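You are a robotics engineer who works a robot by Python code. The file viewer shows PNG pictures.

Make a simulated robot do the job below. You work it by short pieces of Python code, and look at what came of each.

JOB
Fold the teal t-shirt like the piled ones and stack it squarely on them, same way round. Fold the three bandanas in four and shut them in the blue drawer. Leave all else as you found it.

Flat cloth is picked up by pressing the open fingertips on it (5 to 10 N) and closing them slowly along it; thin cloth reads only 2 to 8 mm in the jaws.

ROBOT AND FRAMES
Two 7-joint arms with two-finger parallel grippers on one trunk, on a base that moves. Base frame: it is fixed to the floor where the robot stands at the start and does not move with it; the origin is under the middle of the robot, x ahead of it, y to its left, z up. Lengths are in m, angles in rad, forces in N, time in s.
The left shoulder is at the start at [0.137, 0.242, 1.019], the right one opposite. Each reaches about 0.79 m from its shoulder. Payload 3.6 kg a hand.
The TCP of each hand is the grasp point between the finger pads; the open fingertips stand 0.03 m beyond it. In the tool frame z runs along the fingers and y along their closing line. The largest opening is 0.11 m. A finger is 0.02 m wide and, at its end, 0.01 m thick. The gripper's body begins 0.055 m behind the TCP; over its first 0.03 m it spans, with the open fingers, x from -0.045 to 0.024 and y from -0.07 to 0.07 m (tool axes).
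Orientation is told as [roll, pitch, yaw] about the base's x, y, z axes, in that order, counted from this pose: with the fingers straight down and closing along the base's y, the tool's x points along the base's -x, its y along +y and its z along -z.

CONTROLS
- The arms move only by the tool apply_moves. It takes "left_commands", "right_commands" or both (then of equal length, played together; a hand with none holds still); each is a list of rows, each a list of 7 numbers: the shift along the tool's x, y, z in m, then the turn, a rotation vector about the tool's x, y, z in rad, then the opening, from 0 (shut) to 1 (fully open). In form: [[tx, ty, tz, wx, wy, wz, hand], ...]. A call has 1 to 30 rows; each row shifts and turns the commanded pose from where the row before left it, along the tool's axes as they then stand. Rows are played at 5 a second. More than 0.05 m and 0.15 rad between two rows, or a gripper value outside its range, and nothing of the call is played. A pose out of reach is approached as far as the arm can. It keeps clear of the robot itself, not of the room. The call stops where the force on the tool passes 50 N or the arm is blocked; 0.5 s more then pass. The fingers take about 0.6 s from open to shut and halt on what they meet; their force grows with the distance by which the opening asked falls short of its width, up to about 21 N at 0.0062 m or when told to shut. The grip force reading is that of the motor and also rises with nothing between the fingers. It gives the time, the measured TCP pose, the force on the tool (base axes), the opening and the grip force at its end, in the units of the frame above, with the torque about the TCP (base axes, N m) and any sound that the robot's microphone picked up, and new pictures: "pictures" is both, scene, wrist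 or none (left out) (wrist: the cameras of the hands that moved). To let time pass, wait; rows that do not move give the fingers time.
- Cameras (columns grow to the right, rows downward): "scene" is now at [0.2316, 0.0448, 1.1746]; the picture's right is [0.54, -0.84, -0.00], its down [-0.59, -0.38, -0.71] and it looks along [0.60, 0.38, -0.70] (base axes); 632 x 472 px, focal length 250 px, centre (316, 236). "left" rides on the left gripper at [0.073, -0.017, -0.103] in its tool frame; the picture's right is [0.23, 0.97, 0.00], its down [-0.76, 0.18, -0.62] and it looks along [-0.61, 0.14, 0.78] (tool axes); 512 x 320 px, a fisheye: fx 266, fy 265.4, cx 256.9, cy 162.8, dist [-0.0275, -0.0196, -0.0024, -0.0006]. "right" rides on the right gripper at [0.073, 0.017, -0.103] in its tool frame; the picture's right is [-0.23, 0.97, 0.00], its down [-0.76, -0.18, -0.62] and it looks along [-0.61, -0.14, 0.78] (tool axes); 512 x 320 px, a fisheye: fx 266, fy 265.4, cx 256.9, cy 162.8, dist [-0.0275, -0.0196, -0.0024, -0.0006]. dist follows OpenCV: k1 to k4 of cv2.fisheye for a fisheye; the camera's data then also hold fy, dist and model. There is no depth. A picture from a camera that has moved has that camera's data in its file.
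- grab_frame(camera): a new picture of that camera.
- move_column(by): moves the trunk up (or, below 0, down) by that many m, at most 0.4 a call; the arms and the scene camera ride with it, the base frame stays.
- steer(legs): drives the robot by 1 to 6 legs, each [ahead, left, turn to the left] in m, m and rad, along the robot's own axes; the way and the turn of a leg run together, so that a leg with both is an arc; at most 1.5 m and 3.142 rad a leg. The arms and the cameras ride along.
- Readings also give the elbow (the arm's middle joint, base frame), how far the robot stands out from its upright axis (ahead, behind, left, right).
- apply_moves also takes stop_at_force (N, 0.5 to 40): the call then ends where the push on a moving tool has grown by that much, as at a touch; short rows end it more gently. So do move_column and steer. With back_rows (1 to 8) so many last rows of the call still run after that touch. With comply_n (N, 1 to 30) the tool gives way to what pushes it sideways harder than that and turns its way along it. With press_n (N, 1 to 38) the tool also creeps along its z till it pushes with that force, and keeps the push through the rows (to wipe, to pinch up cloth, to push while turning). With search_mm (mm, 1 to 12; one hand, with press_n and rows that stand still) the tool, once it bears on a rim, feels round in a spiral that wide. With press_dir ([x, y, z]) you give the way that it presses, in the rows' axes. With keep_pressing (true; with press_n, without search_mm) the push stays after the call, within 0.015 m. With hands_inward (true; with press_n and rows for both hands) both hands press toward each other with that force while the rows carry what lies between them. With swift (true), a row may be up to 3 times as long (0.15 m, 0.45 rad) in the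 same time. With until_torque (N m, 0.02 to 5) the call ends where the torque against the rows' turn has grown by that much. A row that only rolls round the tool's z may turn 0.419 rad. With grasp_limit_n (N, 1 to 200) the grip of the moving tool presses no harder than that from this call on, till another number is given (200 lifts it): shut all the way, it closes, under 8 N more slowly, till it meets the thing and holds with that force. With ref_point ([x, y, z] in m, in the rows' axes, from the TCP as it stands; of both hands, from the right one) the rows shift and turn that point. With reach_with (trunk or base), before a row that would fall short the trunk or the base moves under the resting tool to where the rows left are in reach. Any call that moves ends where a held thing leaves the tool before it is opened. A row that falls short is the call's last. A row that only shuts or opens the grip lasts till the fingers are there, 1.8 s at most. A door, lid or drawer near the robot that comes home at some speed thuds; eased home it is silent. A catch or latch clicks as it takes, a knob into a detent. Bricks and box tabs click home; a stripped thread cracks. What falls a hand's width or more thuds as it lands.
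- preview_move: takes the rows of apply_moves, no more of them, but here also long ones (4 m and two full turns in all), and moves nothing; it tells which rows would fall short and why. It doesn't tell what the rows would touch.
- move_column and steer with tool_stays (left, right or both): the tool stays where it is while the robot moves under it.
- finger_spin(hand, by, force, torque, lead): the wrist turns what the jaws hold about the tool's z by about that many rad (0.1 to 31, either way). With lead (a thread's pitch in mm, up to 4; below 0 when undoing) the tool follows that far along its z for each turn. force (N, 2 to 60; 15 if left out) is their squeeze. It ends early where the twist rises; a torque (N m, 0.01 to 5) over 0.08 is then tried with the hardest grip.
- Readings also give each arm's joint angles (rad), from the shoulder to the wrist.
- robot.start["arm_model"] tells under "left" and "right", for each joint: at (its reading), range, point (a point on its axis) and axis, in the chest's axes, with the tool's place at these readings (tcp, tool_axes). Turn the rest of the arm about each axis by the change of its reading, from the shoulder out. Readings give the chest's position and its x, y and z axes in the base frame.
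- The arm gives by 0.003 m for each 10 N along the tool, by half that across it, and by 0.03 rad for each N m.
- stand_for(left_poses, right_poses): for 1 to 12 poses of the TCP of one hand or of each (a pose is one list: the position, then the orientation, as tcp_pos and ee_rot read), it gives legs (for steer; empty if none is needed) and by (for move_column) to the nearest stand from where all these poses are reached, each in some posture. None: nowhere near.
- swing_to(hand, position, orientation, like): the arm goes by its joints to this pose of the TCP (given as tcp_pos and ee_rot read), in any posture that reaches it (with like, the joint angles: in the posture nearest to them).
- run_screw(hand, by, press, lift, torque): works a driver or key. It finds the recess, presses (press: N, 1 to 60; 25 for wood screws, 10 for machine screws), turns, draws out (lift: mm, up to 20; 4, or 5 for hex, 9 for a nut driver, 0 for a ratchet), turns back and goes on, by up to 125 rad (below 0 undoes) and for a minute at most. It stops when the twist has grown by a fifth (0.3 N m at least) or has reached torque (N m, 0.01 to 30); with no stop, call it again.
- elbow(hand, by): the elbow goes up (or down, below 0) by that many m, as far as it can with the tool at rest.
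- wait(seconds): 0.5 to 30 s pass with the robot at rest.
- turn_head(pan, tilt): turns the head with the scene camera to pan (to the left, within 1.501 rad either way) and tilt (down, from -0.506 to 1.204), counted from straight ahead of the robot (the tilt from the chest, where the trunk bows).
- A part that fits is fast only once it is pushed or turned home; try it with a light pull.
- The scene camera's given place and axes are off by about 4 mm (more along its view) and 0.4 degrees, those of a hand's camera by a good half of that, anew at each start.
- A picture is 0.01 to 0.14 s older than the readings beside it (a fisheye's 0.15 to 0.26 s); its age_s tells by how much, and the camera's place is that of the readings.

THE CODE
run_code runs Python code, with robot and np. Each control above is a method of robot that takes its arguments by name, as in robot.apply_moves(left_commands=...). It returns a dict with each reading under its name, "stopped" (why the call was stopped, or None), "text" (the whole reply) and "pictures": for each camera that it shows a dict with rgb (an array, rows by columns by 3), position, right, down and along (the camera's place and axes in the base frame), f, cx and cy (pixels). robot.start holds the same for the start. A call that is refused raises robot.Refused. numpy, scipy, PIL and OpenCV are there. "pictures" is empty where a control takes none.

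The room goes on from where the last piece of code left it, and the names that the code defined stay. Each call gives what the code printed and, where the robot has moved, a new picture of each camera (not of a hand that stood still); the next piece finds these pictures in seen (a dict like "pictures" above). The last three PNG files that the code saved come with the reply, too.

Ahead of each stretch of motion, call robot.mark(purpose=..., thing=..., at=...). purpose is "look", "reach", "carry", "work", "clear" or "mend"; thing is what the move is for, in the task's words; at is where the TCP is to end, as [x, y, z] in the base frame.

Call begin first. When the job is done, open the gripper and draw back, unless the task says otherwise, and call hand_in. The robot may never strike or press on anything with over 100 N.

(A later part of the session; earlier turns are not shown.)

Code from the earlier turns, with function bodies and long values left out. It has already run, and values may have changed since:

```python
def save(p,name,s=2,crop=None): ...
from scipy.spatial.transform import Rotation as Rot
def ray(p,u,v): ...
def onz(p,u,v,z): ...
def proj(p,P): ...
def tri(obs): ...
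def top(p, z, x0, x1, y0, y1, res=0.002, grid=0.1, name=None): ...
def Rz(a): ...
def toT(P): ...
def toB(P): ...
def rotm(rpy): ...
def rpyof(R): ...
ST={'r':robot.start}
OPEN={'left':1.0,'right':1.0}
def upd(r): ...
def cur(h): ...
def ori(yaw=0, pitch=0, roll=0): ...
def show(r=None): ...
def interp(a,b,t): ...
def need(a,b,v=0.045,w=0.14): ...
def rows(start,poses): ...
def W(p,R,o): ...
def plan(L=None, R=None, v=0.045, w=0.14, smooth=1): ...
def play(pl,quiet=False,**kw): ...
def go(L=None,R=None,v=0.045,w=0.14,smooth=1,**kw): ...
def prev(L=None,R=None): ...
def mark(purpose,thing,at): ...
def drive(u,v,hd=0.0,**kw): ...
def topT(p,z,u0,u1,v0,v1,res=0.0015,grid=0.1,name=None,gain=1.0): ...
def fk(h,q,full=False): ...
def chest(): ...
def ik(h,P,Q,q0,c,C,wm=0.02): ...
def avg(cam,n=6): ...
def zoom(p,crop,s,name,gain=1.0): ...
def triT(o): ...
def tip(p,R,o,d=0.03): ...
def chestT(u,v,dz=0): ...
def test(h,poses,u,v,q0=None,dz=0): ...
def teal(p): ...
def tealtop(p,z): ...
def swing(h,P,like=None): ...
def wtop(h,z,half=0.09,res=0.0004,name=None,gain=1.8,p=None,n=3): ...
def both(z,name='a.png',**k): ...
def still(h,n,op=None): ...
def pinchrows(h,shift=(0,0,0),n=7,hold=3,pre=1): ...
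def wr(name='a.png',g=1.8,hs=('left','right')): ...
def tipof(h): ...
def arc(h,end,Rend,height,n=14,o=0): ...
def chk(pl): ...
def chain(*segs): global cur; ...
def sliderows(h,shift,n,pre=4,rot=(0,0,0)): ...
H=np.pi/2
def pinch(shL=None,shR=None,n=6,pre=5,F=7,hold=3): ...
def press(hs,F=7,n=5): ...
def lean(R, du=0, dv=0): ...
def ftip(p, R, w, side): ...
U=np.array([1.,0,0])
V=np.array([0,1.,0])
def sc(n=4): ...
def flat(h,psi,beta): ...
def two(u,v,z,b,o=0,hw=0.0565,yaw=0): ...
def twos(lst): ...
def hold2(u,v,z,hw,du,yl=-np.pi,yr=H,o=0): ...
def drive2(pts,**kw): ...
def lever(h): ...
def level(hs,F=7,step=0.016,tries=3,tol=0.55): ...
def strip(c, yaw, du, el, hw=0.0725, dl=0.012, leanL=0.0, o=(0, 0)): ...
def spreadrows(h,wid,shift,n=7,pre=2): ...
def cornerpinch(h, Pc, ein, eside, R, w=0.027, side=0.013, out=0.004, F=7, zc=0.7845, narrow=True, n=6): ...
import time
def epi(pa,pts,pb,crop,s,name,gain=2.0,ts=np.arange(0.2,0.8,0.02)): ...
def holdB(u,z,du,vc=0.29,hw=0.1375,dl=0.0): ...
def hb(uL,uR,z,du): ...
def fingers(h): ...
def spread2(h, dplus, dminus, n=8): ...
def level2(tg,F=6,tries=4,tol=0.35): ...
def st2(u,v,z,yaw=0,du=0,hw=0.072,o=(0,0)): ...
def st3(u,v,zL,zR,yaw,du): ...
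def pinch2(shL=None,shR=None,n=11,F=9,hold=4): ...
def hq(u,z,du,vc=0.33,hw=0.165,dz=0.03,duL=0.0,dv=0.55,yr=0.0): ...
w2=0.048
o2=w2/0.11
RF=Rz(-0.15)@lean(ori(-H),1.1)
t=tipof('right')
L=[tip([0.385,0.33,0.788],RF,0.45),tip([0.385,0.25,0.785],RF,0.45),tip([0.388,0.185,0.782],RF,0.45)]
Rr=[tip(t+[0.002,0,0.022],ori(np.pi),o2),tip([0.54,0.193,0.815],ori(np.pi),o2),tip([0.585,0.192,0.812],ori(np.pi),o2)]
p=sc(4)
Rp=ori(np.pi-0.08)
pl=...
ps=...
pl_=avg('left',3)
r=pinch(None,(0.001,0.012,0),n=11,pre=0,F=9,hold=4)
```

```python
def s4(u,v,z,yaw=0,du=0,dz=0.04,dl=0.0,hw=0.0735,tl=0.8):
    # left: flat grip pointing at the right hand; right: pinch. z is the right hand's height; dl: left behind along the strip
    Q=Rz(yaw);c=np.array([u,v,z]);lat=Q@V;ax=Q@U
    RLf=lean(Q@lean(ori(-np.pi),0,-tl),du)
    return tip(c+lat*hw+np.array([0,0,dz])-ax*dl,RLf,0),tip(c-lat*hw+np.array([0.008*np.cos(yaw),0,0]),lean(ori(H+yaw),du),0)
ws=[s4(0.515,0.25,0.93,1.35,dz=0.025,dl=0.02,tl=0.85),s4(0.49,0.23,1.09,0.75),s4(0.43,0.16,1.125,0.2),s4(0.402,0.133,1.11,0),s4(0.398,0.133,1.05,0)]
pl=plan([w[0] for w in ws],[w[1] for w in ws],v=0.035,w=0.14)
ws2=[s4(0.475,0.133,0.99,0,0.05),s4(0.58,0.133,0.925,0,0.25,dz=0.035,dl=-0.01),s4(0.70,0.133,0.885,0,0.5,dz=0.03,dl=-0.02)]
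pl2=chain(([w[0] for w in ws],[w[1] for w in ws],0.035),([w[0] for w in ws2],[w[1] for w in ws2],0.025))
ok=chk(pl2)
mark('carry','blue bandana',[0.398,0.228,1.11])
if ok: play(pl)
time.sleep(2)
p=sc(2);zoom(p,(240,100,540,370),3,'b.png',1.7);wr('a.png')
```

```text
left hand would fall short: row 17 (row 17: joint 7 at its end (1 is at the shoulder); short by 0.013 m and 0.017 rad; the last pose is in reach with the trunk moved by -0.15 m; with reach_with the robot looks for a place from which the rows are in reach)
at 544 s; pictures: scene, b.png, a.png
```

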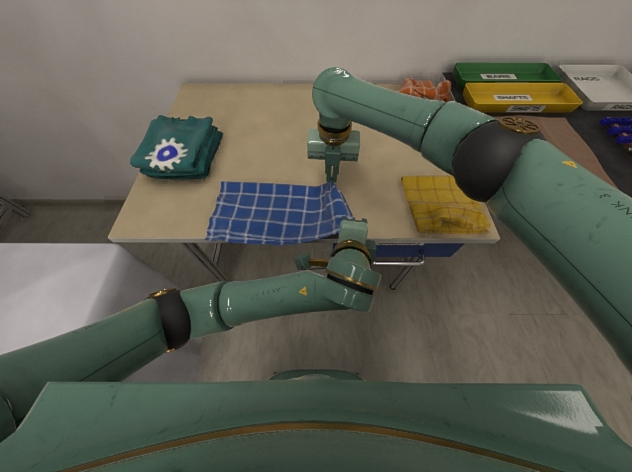

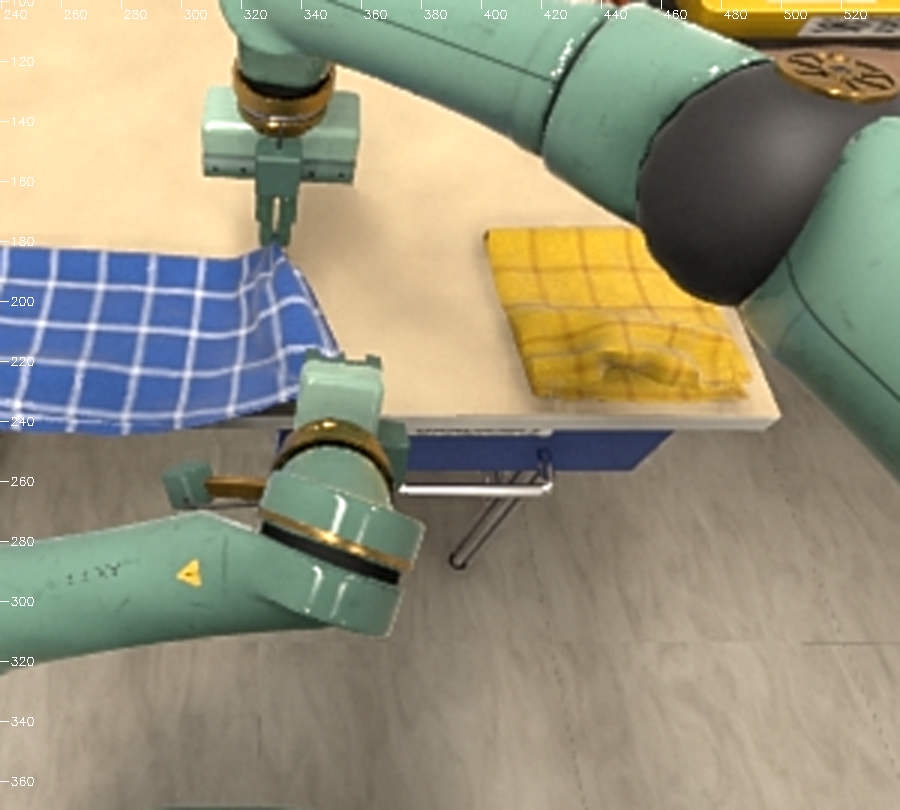

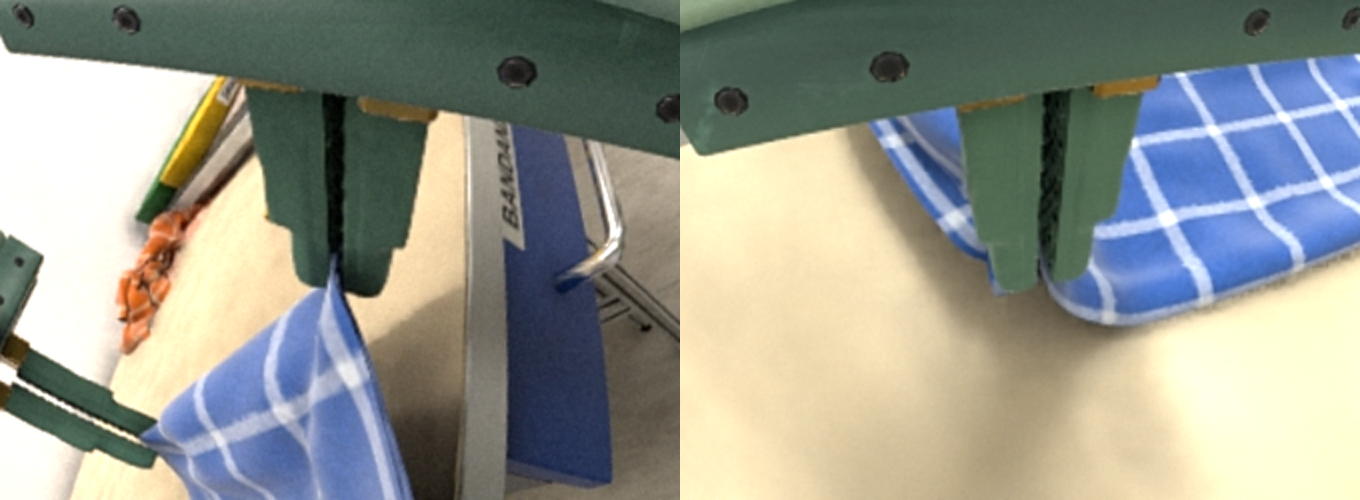

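```python
ws=[s4(0.51,0.25,0.93,1.35,dz=0.025,dl=0.02,tl=0.85),s4(0.47,0.23,1.09,0.75),s4(0.39,0.185,1.125,0.15),s4(0.36,0.175,1.125,0)]
pl=plan([w[0] for w in ws],[w[1] for w in ws],v=0.035,w=0.14)
mark('carry','blue bandana',[0.398,0.228,1.11])
if chk(pl):
    play(pl,quiet=True);drive(0.045,0.21)
    ws=[s4(0.402,0.133,1.11,0),s4(0.398,0.133,1.05,0)]
    ws2=[s4(0.475,0.133,0.99,0,0.05),s4(0.58,0.133,0.925,0,0.15,dz=0.035,dl=-0.01),s4(0.70,0.133,0.885,0,0.35,dz=0.03,dl=-0.02)]
    chk(chain(([w[0] for w in ws],[w[1] for w in ws],0.035),([w[0] for w in ws2],[w[1] for w in ws2],0.025)))
    go([w[0] for w in ws],[w[1] for w in ws],v=0.03)
time.sleep(2)
p=sc(2);zoom(p,(240,100,540,370),3,'b.png',1.7);wr('a.png')
```

```text
every row is in reach
left T [0.4259 0.2282 1.1856] rpy [ 0.796 -0.007 -3.134] F [ 0.4 -0.5 -0.6] w 0.0023 gf 20.3 elb [0.41 0.51 1.07] q [1.299, 0.216, -0.466, 2.115, 2.433, -2.323, -0.639]
right T [0.4345 0.0582 1.1536] rpy [0.003 0.    1.58 ] F [-0.1  0.5  0.2] w 0.0032 gf 4.6 elb [ 0.32 -0.21  1.34] q [2.466, 0.689, -1.838, 2.037, 2.756, -1.857, 0.272]
t 550.2 stopped None | base T [0.0533 0.2083] 0.005 chest [0.106  0.2084 1.1744] trunk [-0.288, 0.475]
every row is in reach
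left T [0.3968 0.2279 1.1107] rpy [0.8    0.     3.1382] F [ 0.7 -0.2 -0.5] w 0.0023 gf 21.2 elb [0.37 0.5  0.99] q [1.025, 0.216, -0.476, 2.316, 2.3, -2.342, -0.677]
right T [0.4057 0.0596 1.0802] rpy [0.004 0.002 1.57 ] F [-0.1  0.4  0.2] w 0.0032 gf 4.5 elb [ 0.34 -0.22  1.31] q [2.337, 0.728, -1.864, 2.253, 2.512, -1.679, 0.363]
t 551.8 stopped None | base T [0.0533 0.2083] 0.005 chest [0.1058 0.2084 1.1743] trunk [-0.288, 0.475]
   ["left joints allow a turn about the tool's z of: [2.618, -5.236]", "right joints allow a turn about the tool's z of: [3.316, -4.014]"]
at 553 s; pictures: scene, right, left, b.png, a.png
```

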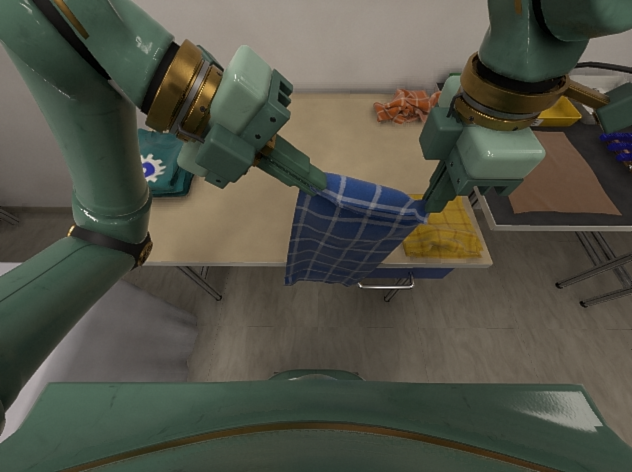

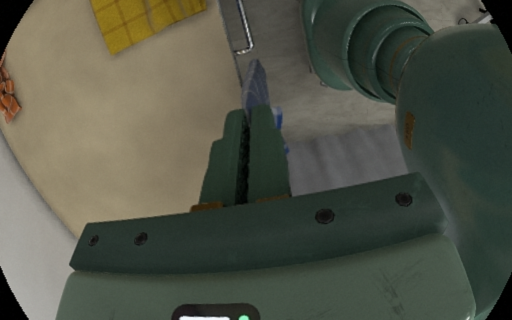

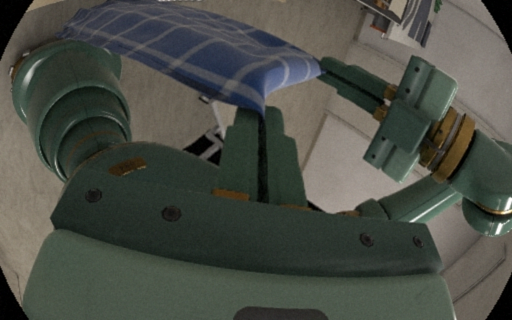

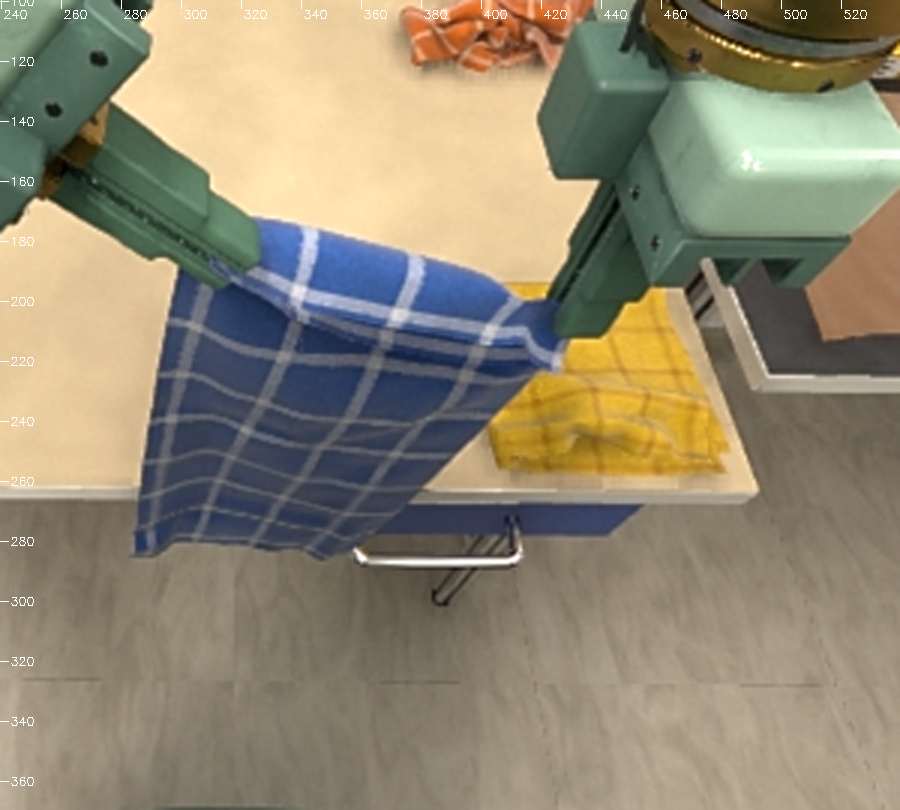

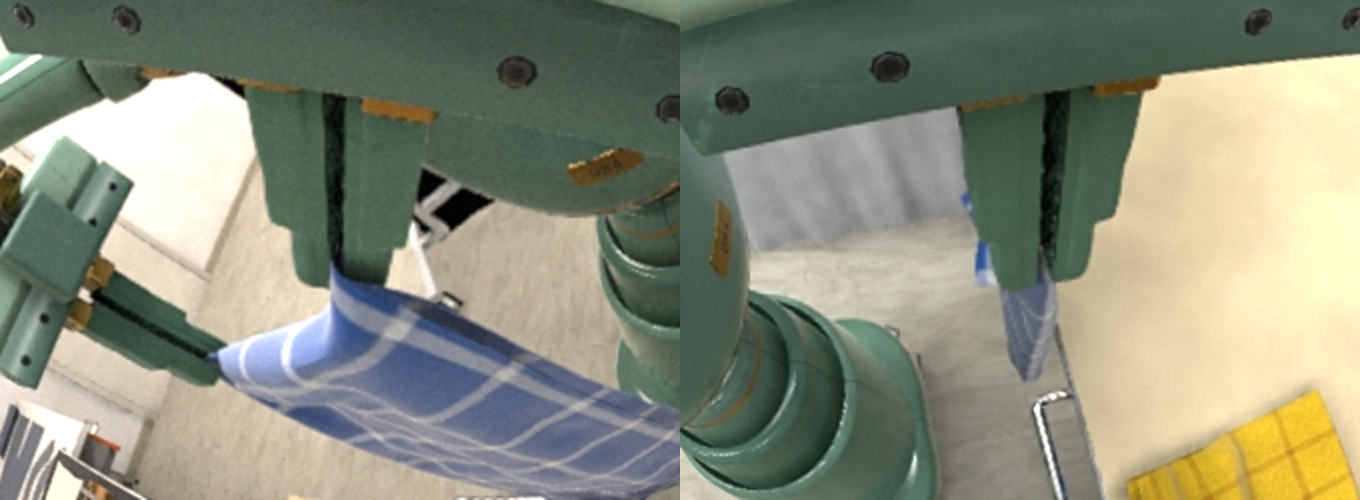

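```python
ws2=[s4(0.405,0.128,1.055,0,0.0,dz=0.012),s4(0.475,0.128,1.0,0,0.05,dz=0.012),s4(0.58,0.13,0.935,0,0.15,dz=0.01),s4(0.705,0.133,0.892,0,0.35,dz=0.008,dl=-0.005)]
pl=plan([w[0] for w in ws2],[w[1] for w in ws2],v=0.024)
mark('work','blue bandana',[0.70,0.228,0.92])
if chk(pl): play(pl)
p=sc(4);topT(p,0.782,0.38,0.85,-0.08,0.35,0.0005,0.05,'b.png',1.5);wr('a.png')
```

```text
every row is in reach
left T [0.7037 0.2299 0.9202] rpy [ 0.799  0.349 -3.139] F [ 0.3 -0.2  0.1] w 0.0023 gf 21.0 elb [0.38 0.41 0.99] q [1.014, -0.141, -0.068, 1.0, 1.241, -1.728, -2.56]
right T [0.7038 0.0597 0.9212] rpy [-0.352  0.     1.575] F [-0.3 -0.1  0.1] w 0.0031 gf 3.8 elb [ 0.42 -0.13  1.16] q [1.717, 0.4, -1.794, 1.225, 1.724, -1.323, -0.284]
t 557.2 stopped None | base T [0.0533 0.2083] 0.005 chest [0.1058 0.2084 1.174 ] trunk [-0.288, 0.475]
   ["left joints allow a turn about the tool's z of: [0.349, -5.76]", "right joints allow a turn about the tool's z of: [3.316, -2.618]"]
at 558 s; pictures: scene, right, left, b.png, a.png
```

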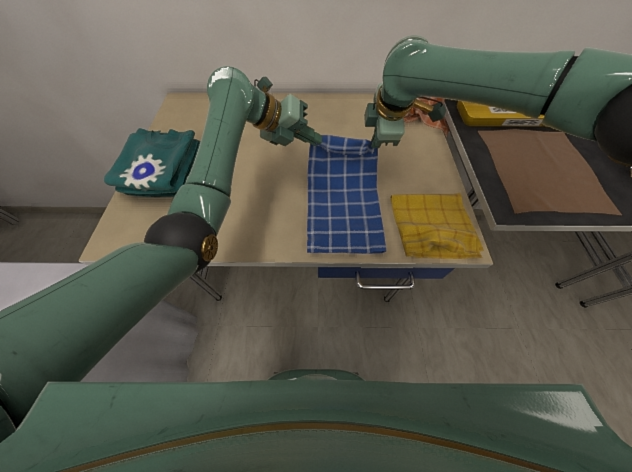

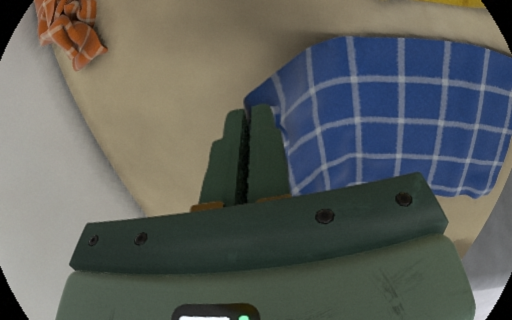

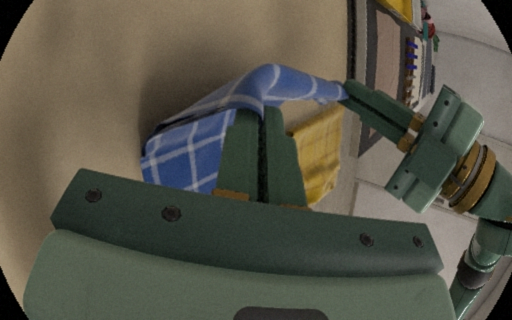

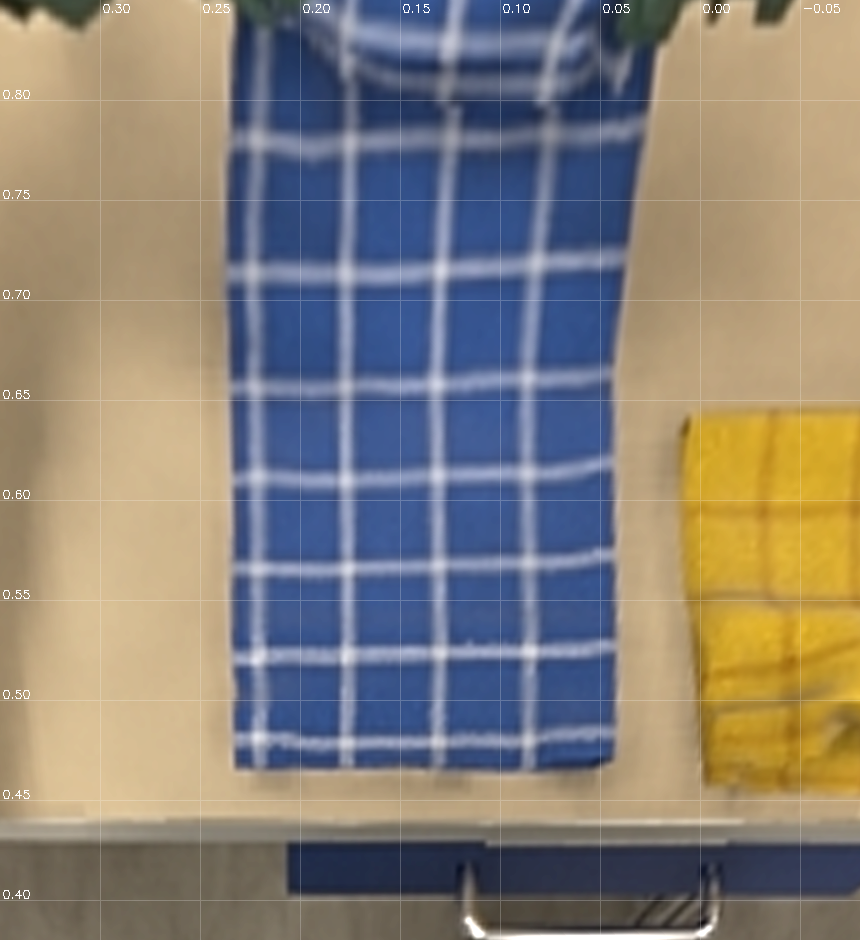

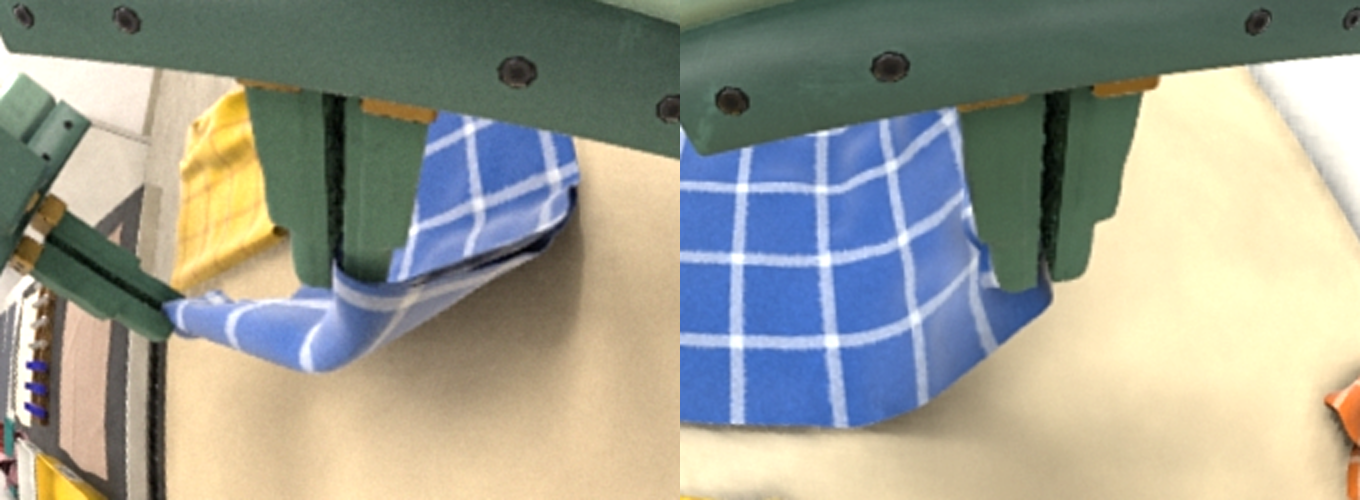

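```python
def fl(u,z,du): return tip([u,0.211,z],lean(lean(ori(-np.pi),0,-0.8),du),0)
def fr(u,z,du): return tip([u,0.058,z],lean(ori(H),du),0)
L=[fl(0.635,0.895,0.15),fl(0.55,0.865,0.0),fl(0.487,0.82,-0.1)]
Rr=[fr(0.645,0.885,0.15),fr(0.575,0.853,-0.1),fr(0.527,0.812,-0.3)]
pl=plan(L,Rr,v=0.022)
mark('work','blue bandana',[0.49,0.232,0.84])
if chk(pl): play(pl)
p=sc(4);topT(p,0.782,0.40,0.72,-0.05,0.32,0.0004,0.05,'b.png',1.5);wr('a.png');both(0.783,'c.png')
```

```text
every row is in reach
left T [0.4887 0.2319 0.8406] rpy [ 0.799 -0.098 -3.141] F [ 0.7  0.1 -0.5] w 0.0023 gf 21.3 elb [0.23 0.41 0.88] q [0.417, -0.115, -0.157, 1.73, 1.611, -2.311, -1.806]
right T [0.5354 0.059  0.8407] rpy [ 0.297 -0.002  1.564] F [-0.2  0.1  0.4] w 0.0031 gf 4.2 elb [ 0.42 -0.15  1.13] q [1.627, 0.459, -1.899, 1.405, 2.274, -1.627, -0.182]
t 560.4 stopped None | base T [0.0533 0.2083] 0.005 chest [0.1058 0.2084 1.1741] trunk [-0.288, 0.475]
   ["left joints allow a turn about the tool's z of: [1.047, -4.712]", "right joints allow a turn about the tool's z of: [3.491, -3.316]"]
at 560 s; pictures: scene, right, left, b.png, a.png, c.png
```

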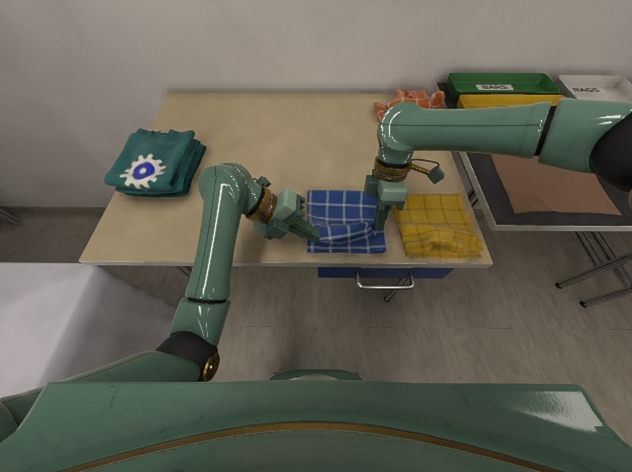

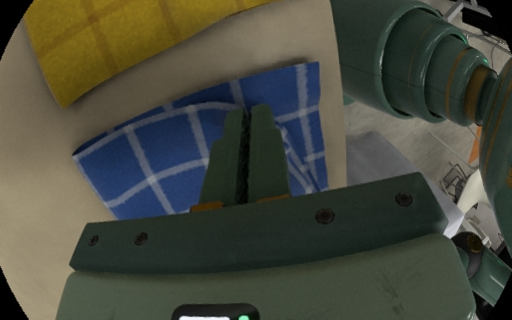

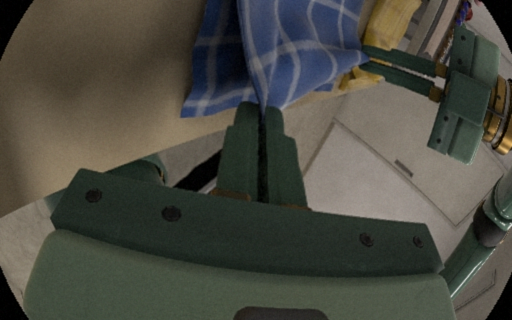

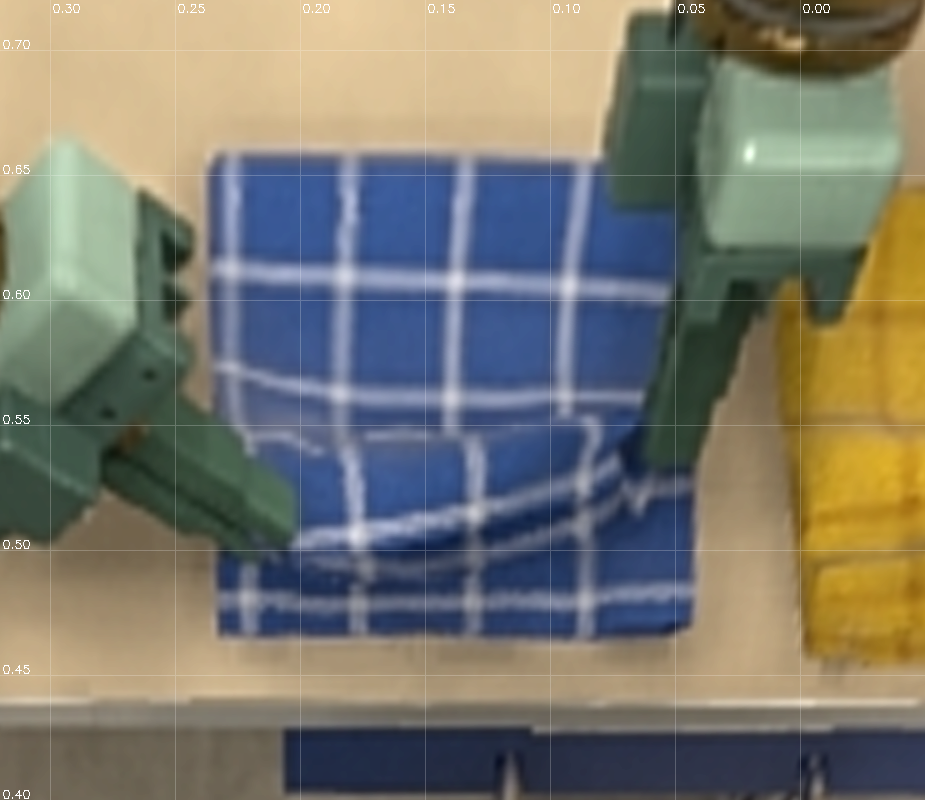

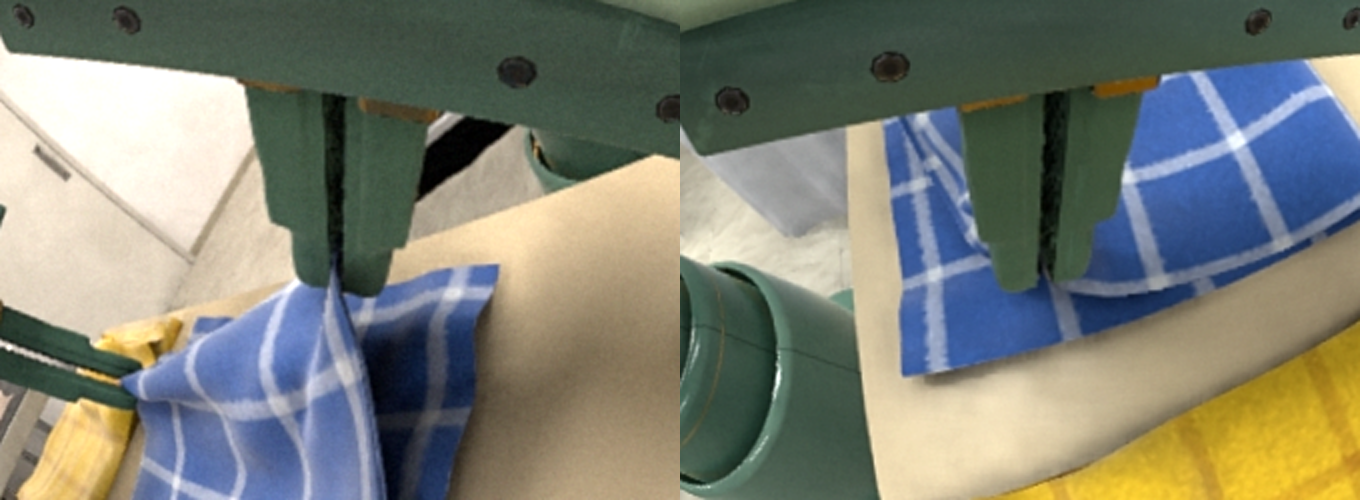

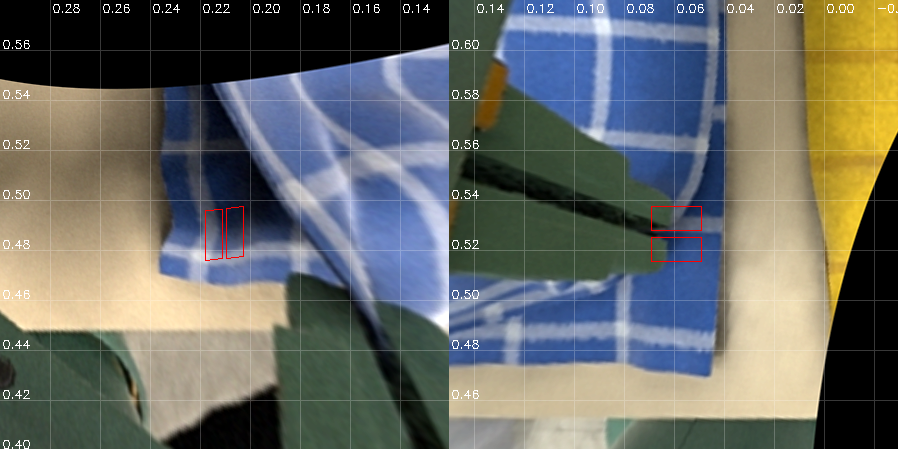

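```python
mark('work','blue bandana',[0.533,0.056,0.813])
go([tip([0.484,0.213,0.805],lean(ori(-np.pi),0,-0.8),0),tip([0.484,0.214,0.795],lean(ori(-np.pi),0,-0.8),0)],[tip([0.53,0.056,0.798],lean(ori(H),-0.1),0),tip([0.533,0.056,0.7855],lean(ori(H),-0.02),0)],v=0.012,quiet=True)
r=press(['right'],7,4)
r=upd(robot.apply_moves(right_commands=spreadrows('right',0.02,(-0.0085,0,0),n=4,pre=0),press_n=7));OPEN['right']=0.02/0.11
print(lever('right')[0],r['stopped'])
wtop('right',0.783,half=0.08,res=0.0002,name='c.png')
```

```text
{'right': (array([0.5333, 0.0566, 0.7829]), 3.2)}
-1.2822466285871672 None
at 564 s; pictures: scene, right, left, c.png
```

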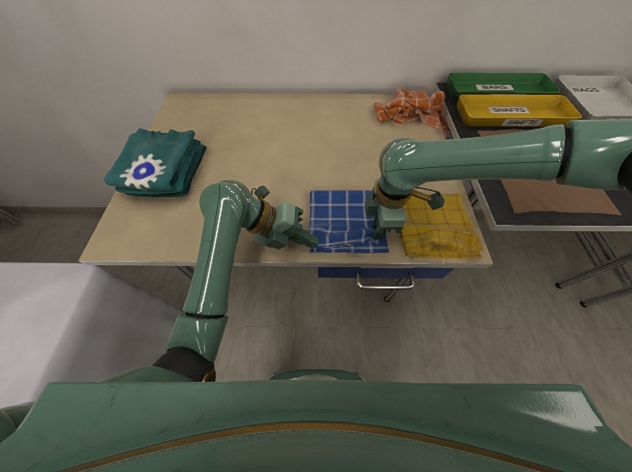

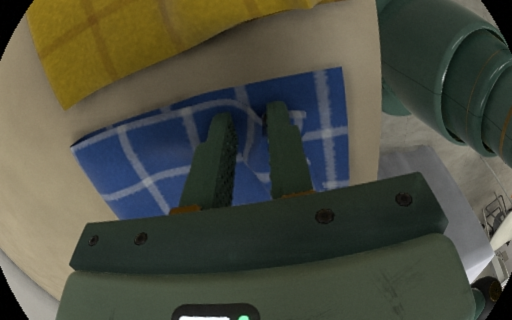

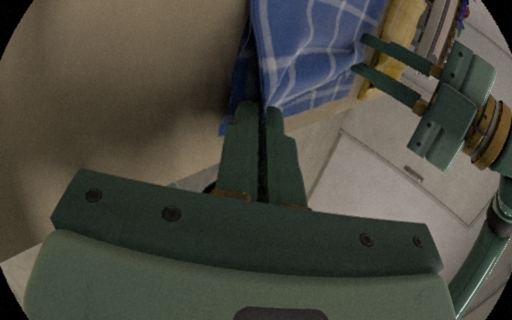

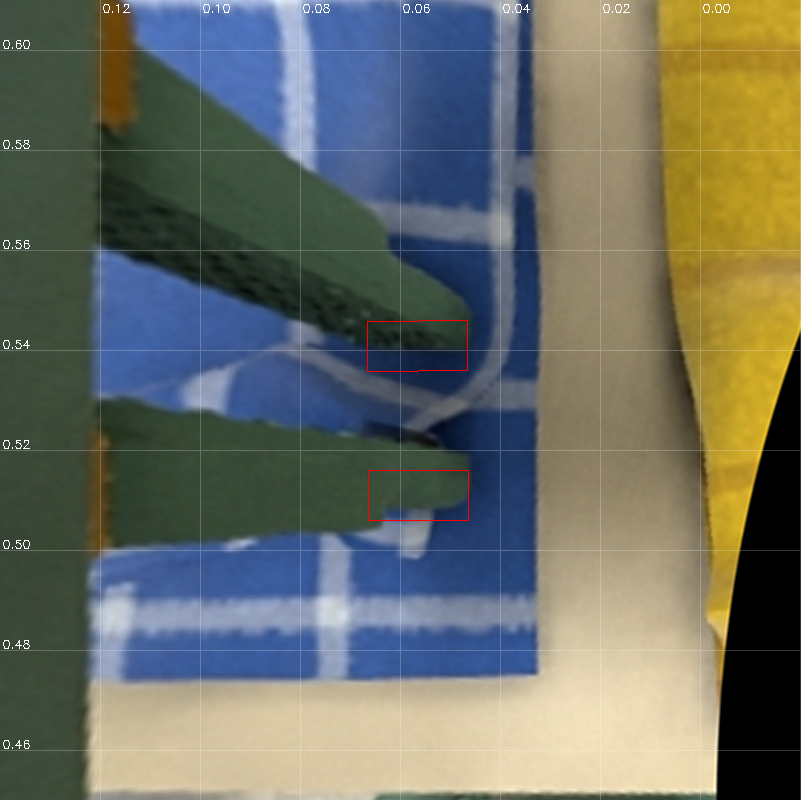

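```python
l,ax=lever('right');P,R,o=cur('right')
upd(robot.apply_moves(right_commands=rows((P,R,o),[tip(tipof('right'),Rot.from_rotvec(ax*-0.010).as_matrix()@R,o)])+still('right',2),press_n=7));print(lever('right')[0],tipof('right'))
go([tip(tipof('left')+[0,-0.008,0],cur('left')[1],0)],None,quiet=True)
b,ob=spread2('right',(-0.024,-0.012),(0,0),n=6)
r=upd(robot.apply_moves(right_commands=b,press_n=7));OPEN['right']=ob;print(lever('right')[0])
wtop('right',0.783,half=0.08,res=0.0002,name='c.png');p=sc(4);topT(p,0.782,0.40,0.72,-0.05,0.32,0.0004,0.05,'b.png',1.5)
```

```text
-0.7187981624781462 [0.5257 0.0562 0.7822]
-0.5123236898504037
at 567 s; pictures: scene, right, left, c.png, b.png
```

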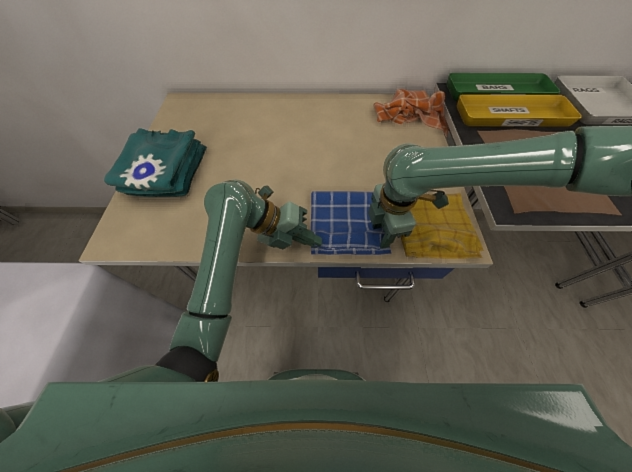

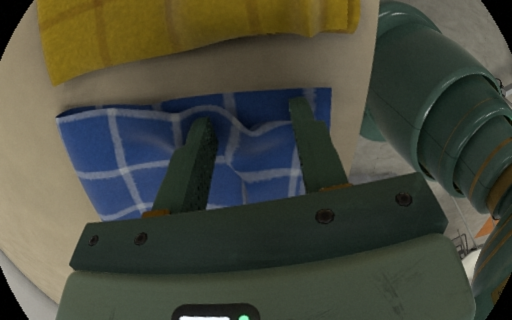

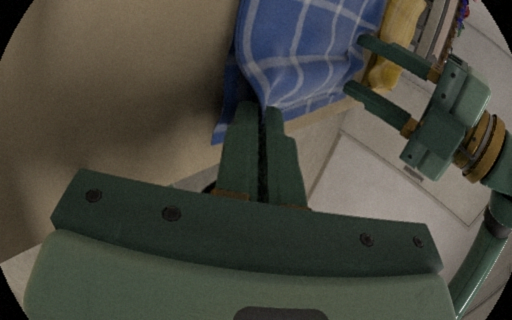

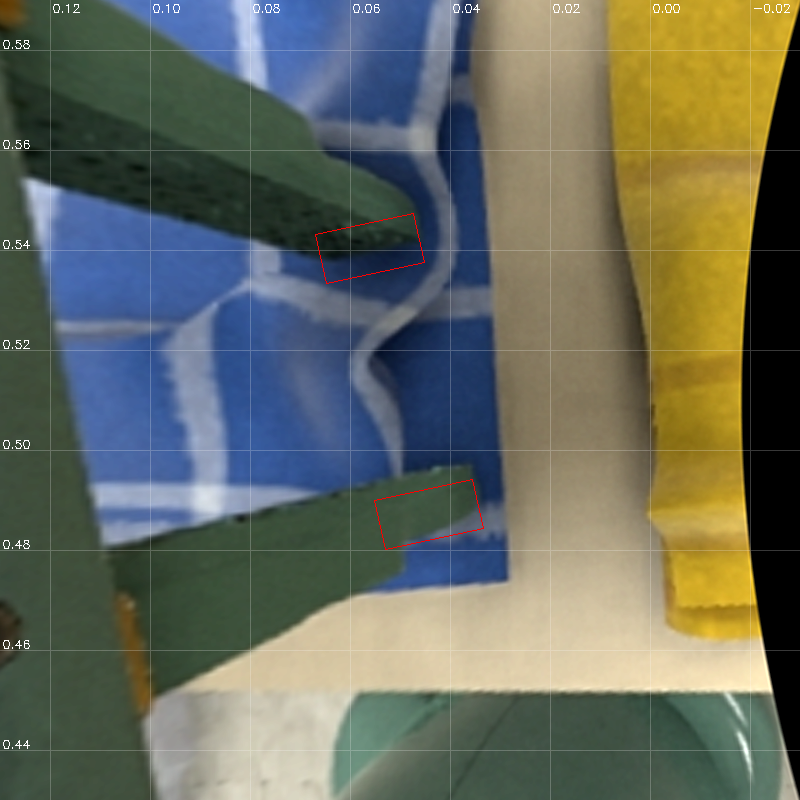

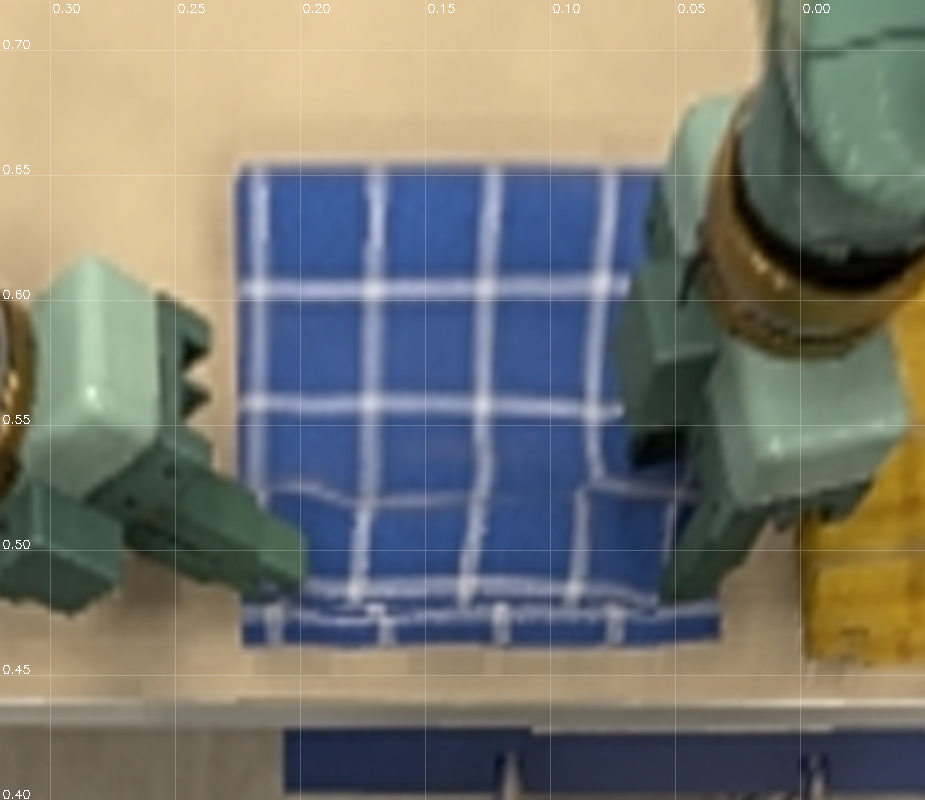

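```python
mark('clear','blue bandana',[0.5,0.27,0.93])
tl=tipof('left');RL0=cur('left')[1];yl=RL0[:,1]*np.sign(RL0[2,1]);zl=RL0[:,2]
tr=tipof('right');RR0=cur('right')[1];orr=OPEN['right']
seg1=([tip(tl+yl*0.004,RL0,0.1),tip(tl+yl*0.008,RL0,0.17)],[tip(tr,RR0,orr),tip(tr+[0,0,0.002],RR0,orr)],0.005)
seg2=([tip(tl+yl*0.008-zl*0.04,RL0,0.22)],[tip(tr+[0,0,0.03],RR0,orr)],0.015)
seg3=([tip([0.53,0.29,0.93],lean(ori(-2.4),0.3,-0.3),0.3)],[tip([0.56,-0.02,0.93],lean(ori(H),0.4),0.35)],0.04)
play(chain(seg1,seg2,seg3))
p=sc(6);topT(p,0.782,0.40,0.72,-0.22,0.32,0.0005,0.05,'b.png',1.5);zoom(p,(360,70,470,140),9,'a.png',1.5)
```

```text
left T [0.5206 0.2985 0.9578] rpy [ 0.423  0.019 -2.396] F [ 0.4 -0.3  0.2] w 0.0323 gf 0.1 elb [0.33 0.53 0.94] q [0.812, 0.295, -0.585, 2.072, 1.716, -2.496, -0.473]
right T [ 0.5487 -0.0197  0.9551] rpy [-0.391  0.007  1.575] F [-0.3  0.2  0.1] w 0.0386 gf 0.1 elb [ 0.34 -0.26  1.19] q [1.88, 0.923, -1.887, 2.087, 1.585, -1.447, 0.105]
t 570.4 stopped None | base T [0.0533 0.2083] 0.005 chest [0.1057 0.2082 1.1739] trunk [-0.288, 0.475]
   ["left joints allow a turn about the tool's z of: [2.618, -3.491]", "right joints allow a turn about the tool's z of: [2.793, -2.967]"]
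at 570 s; pictures: scene, right, left, b.png, a.png
```

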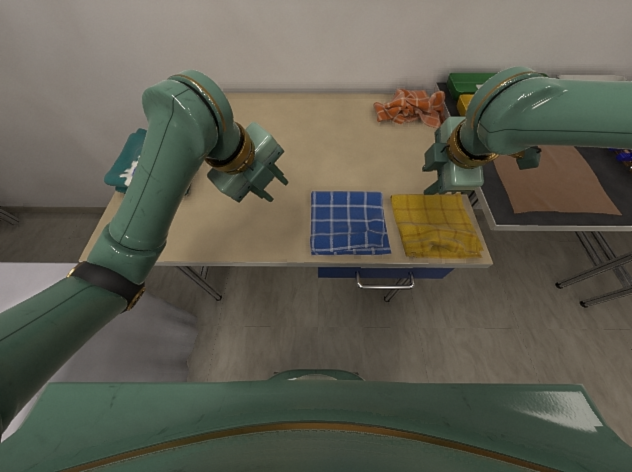

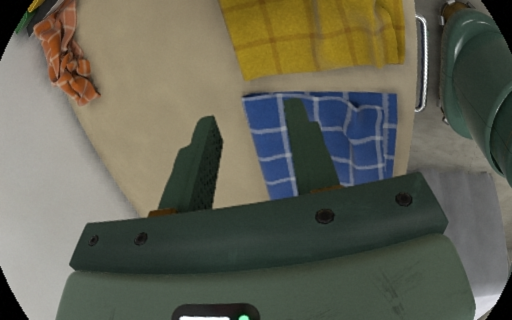

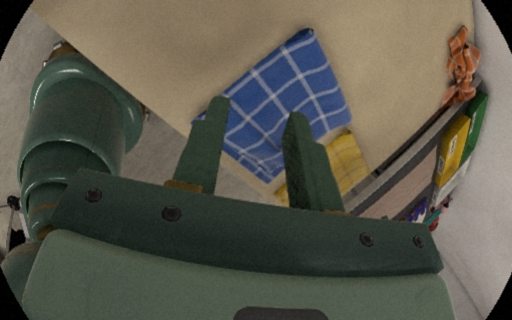

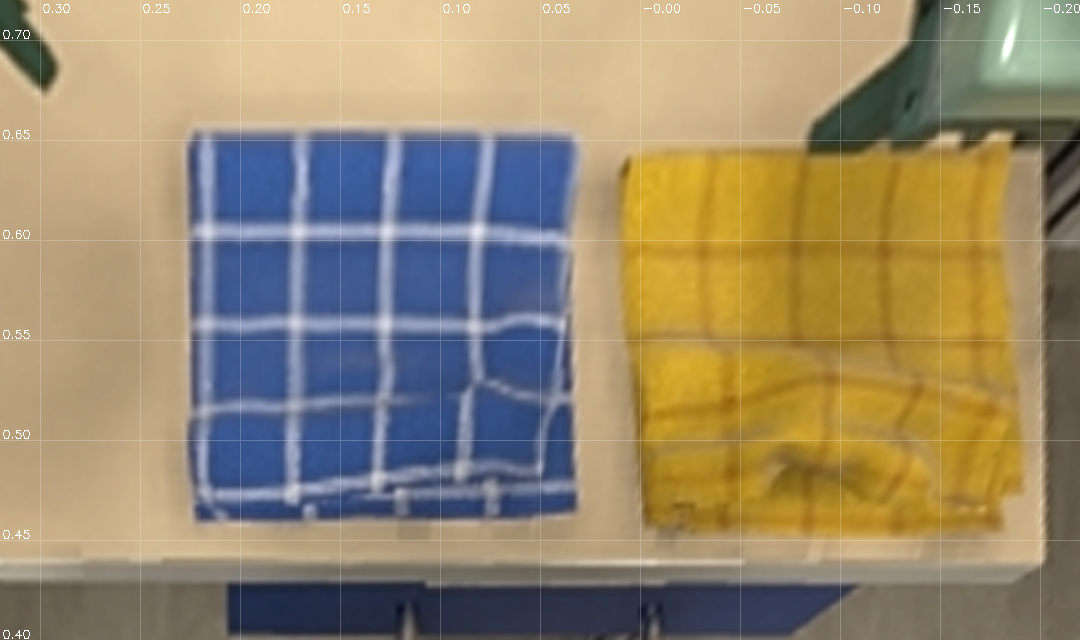

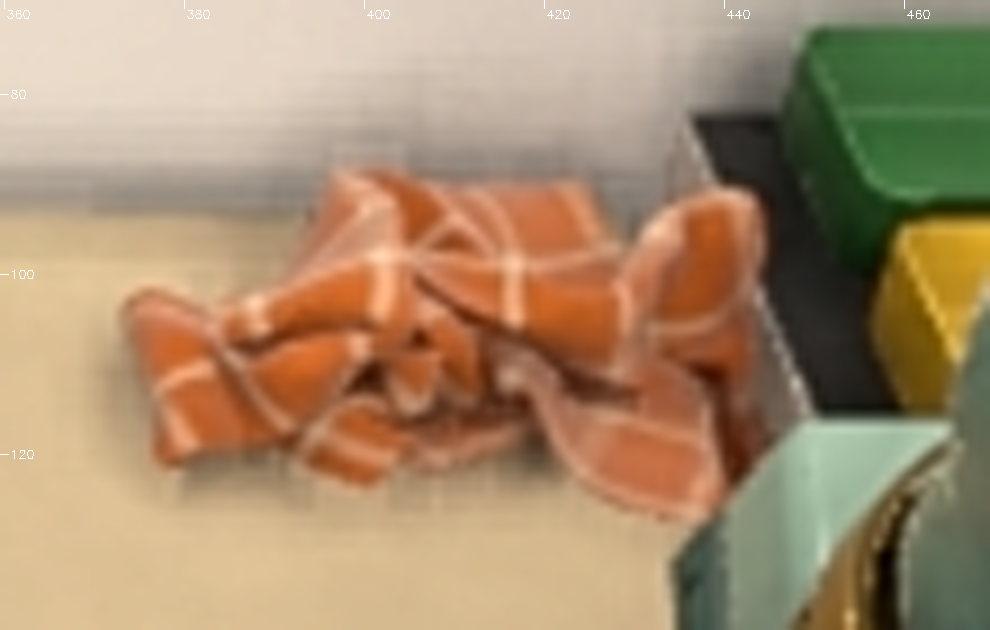

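```python
p=sc();save(p,'a.png',2);topT(p,0.785,0.38,1.15,-0.3,0.85,0.001,0.1,'b.png',1.3)
```

```text
at 570 s; pictures: a.png, b.png
```

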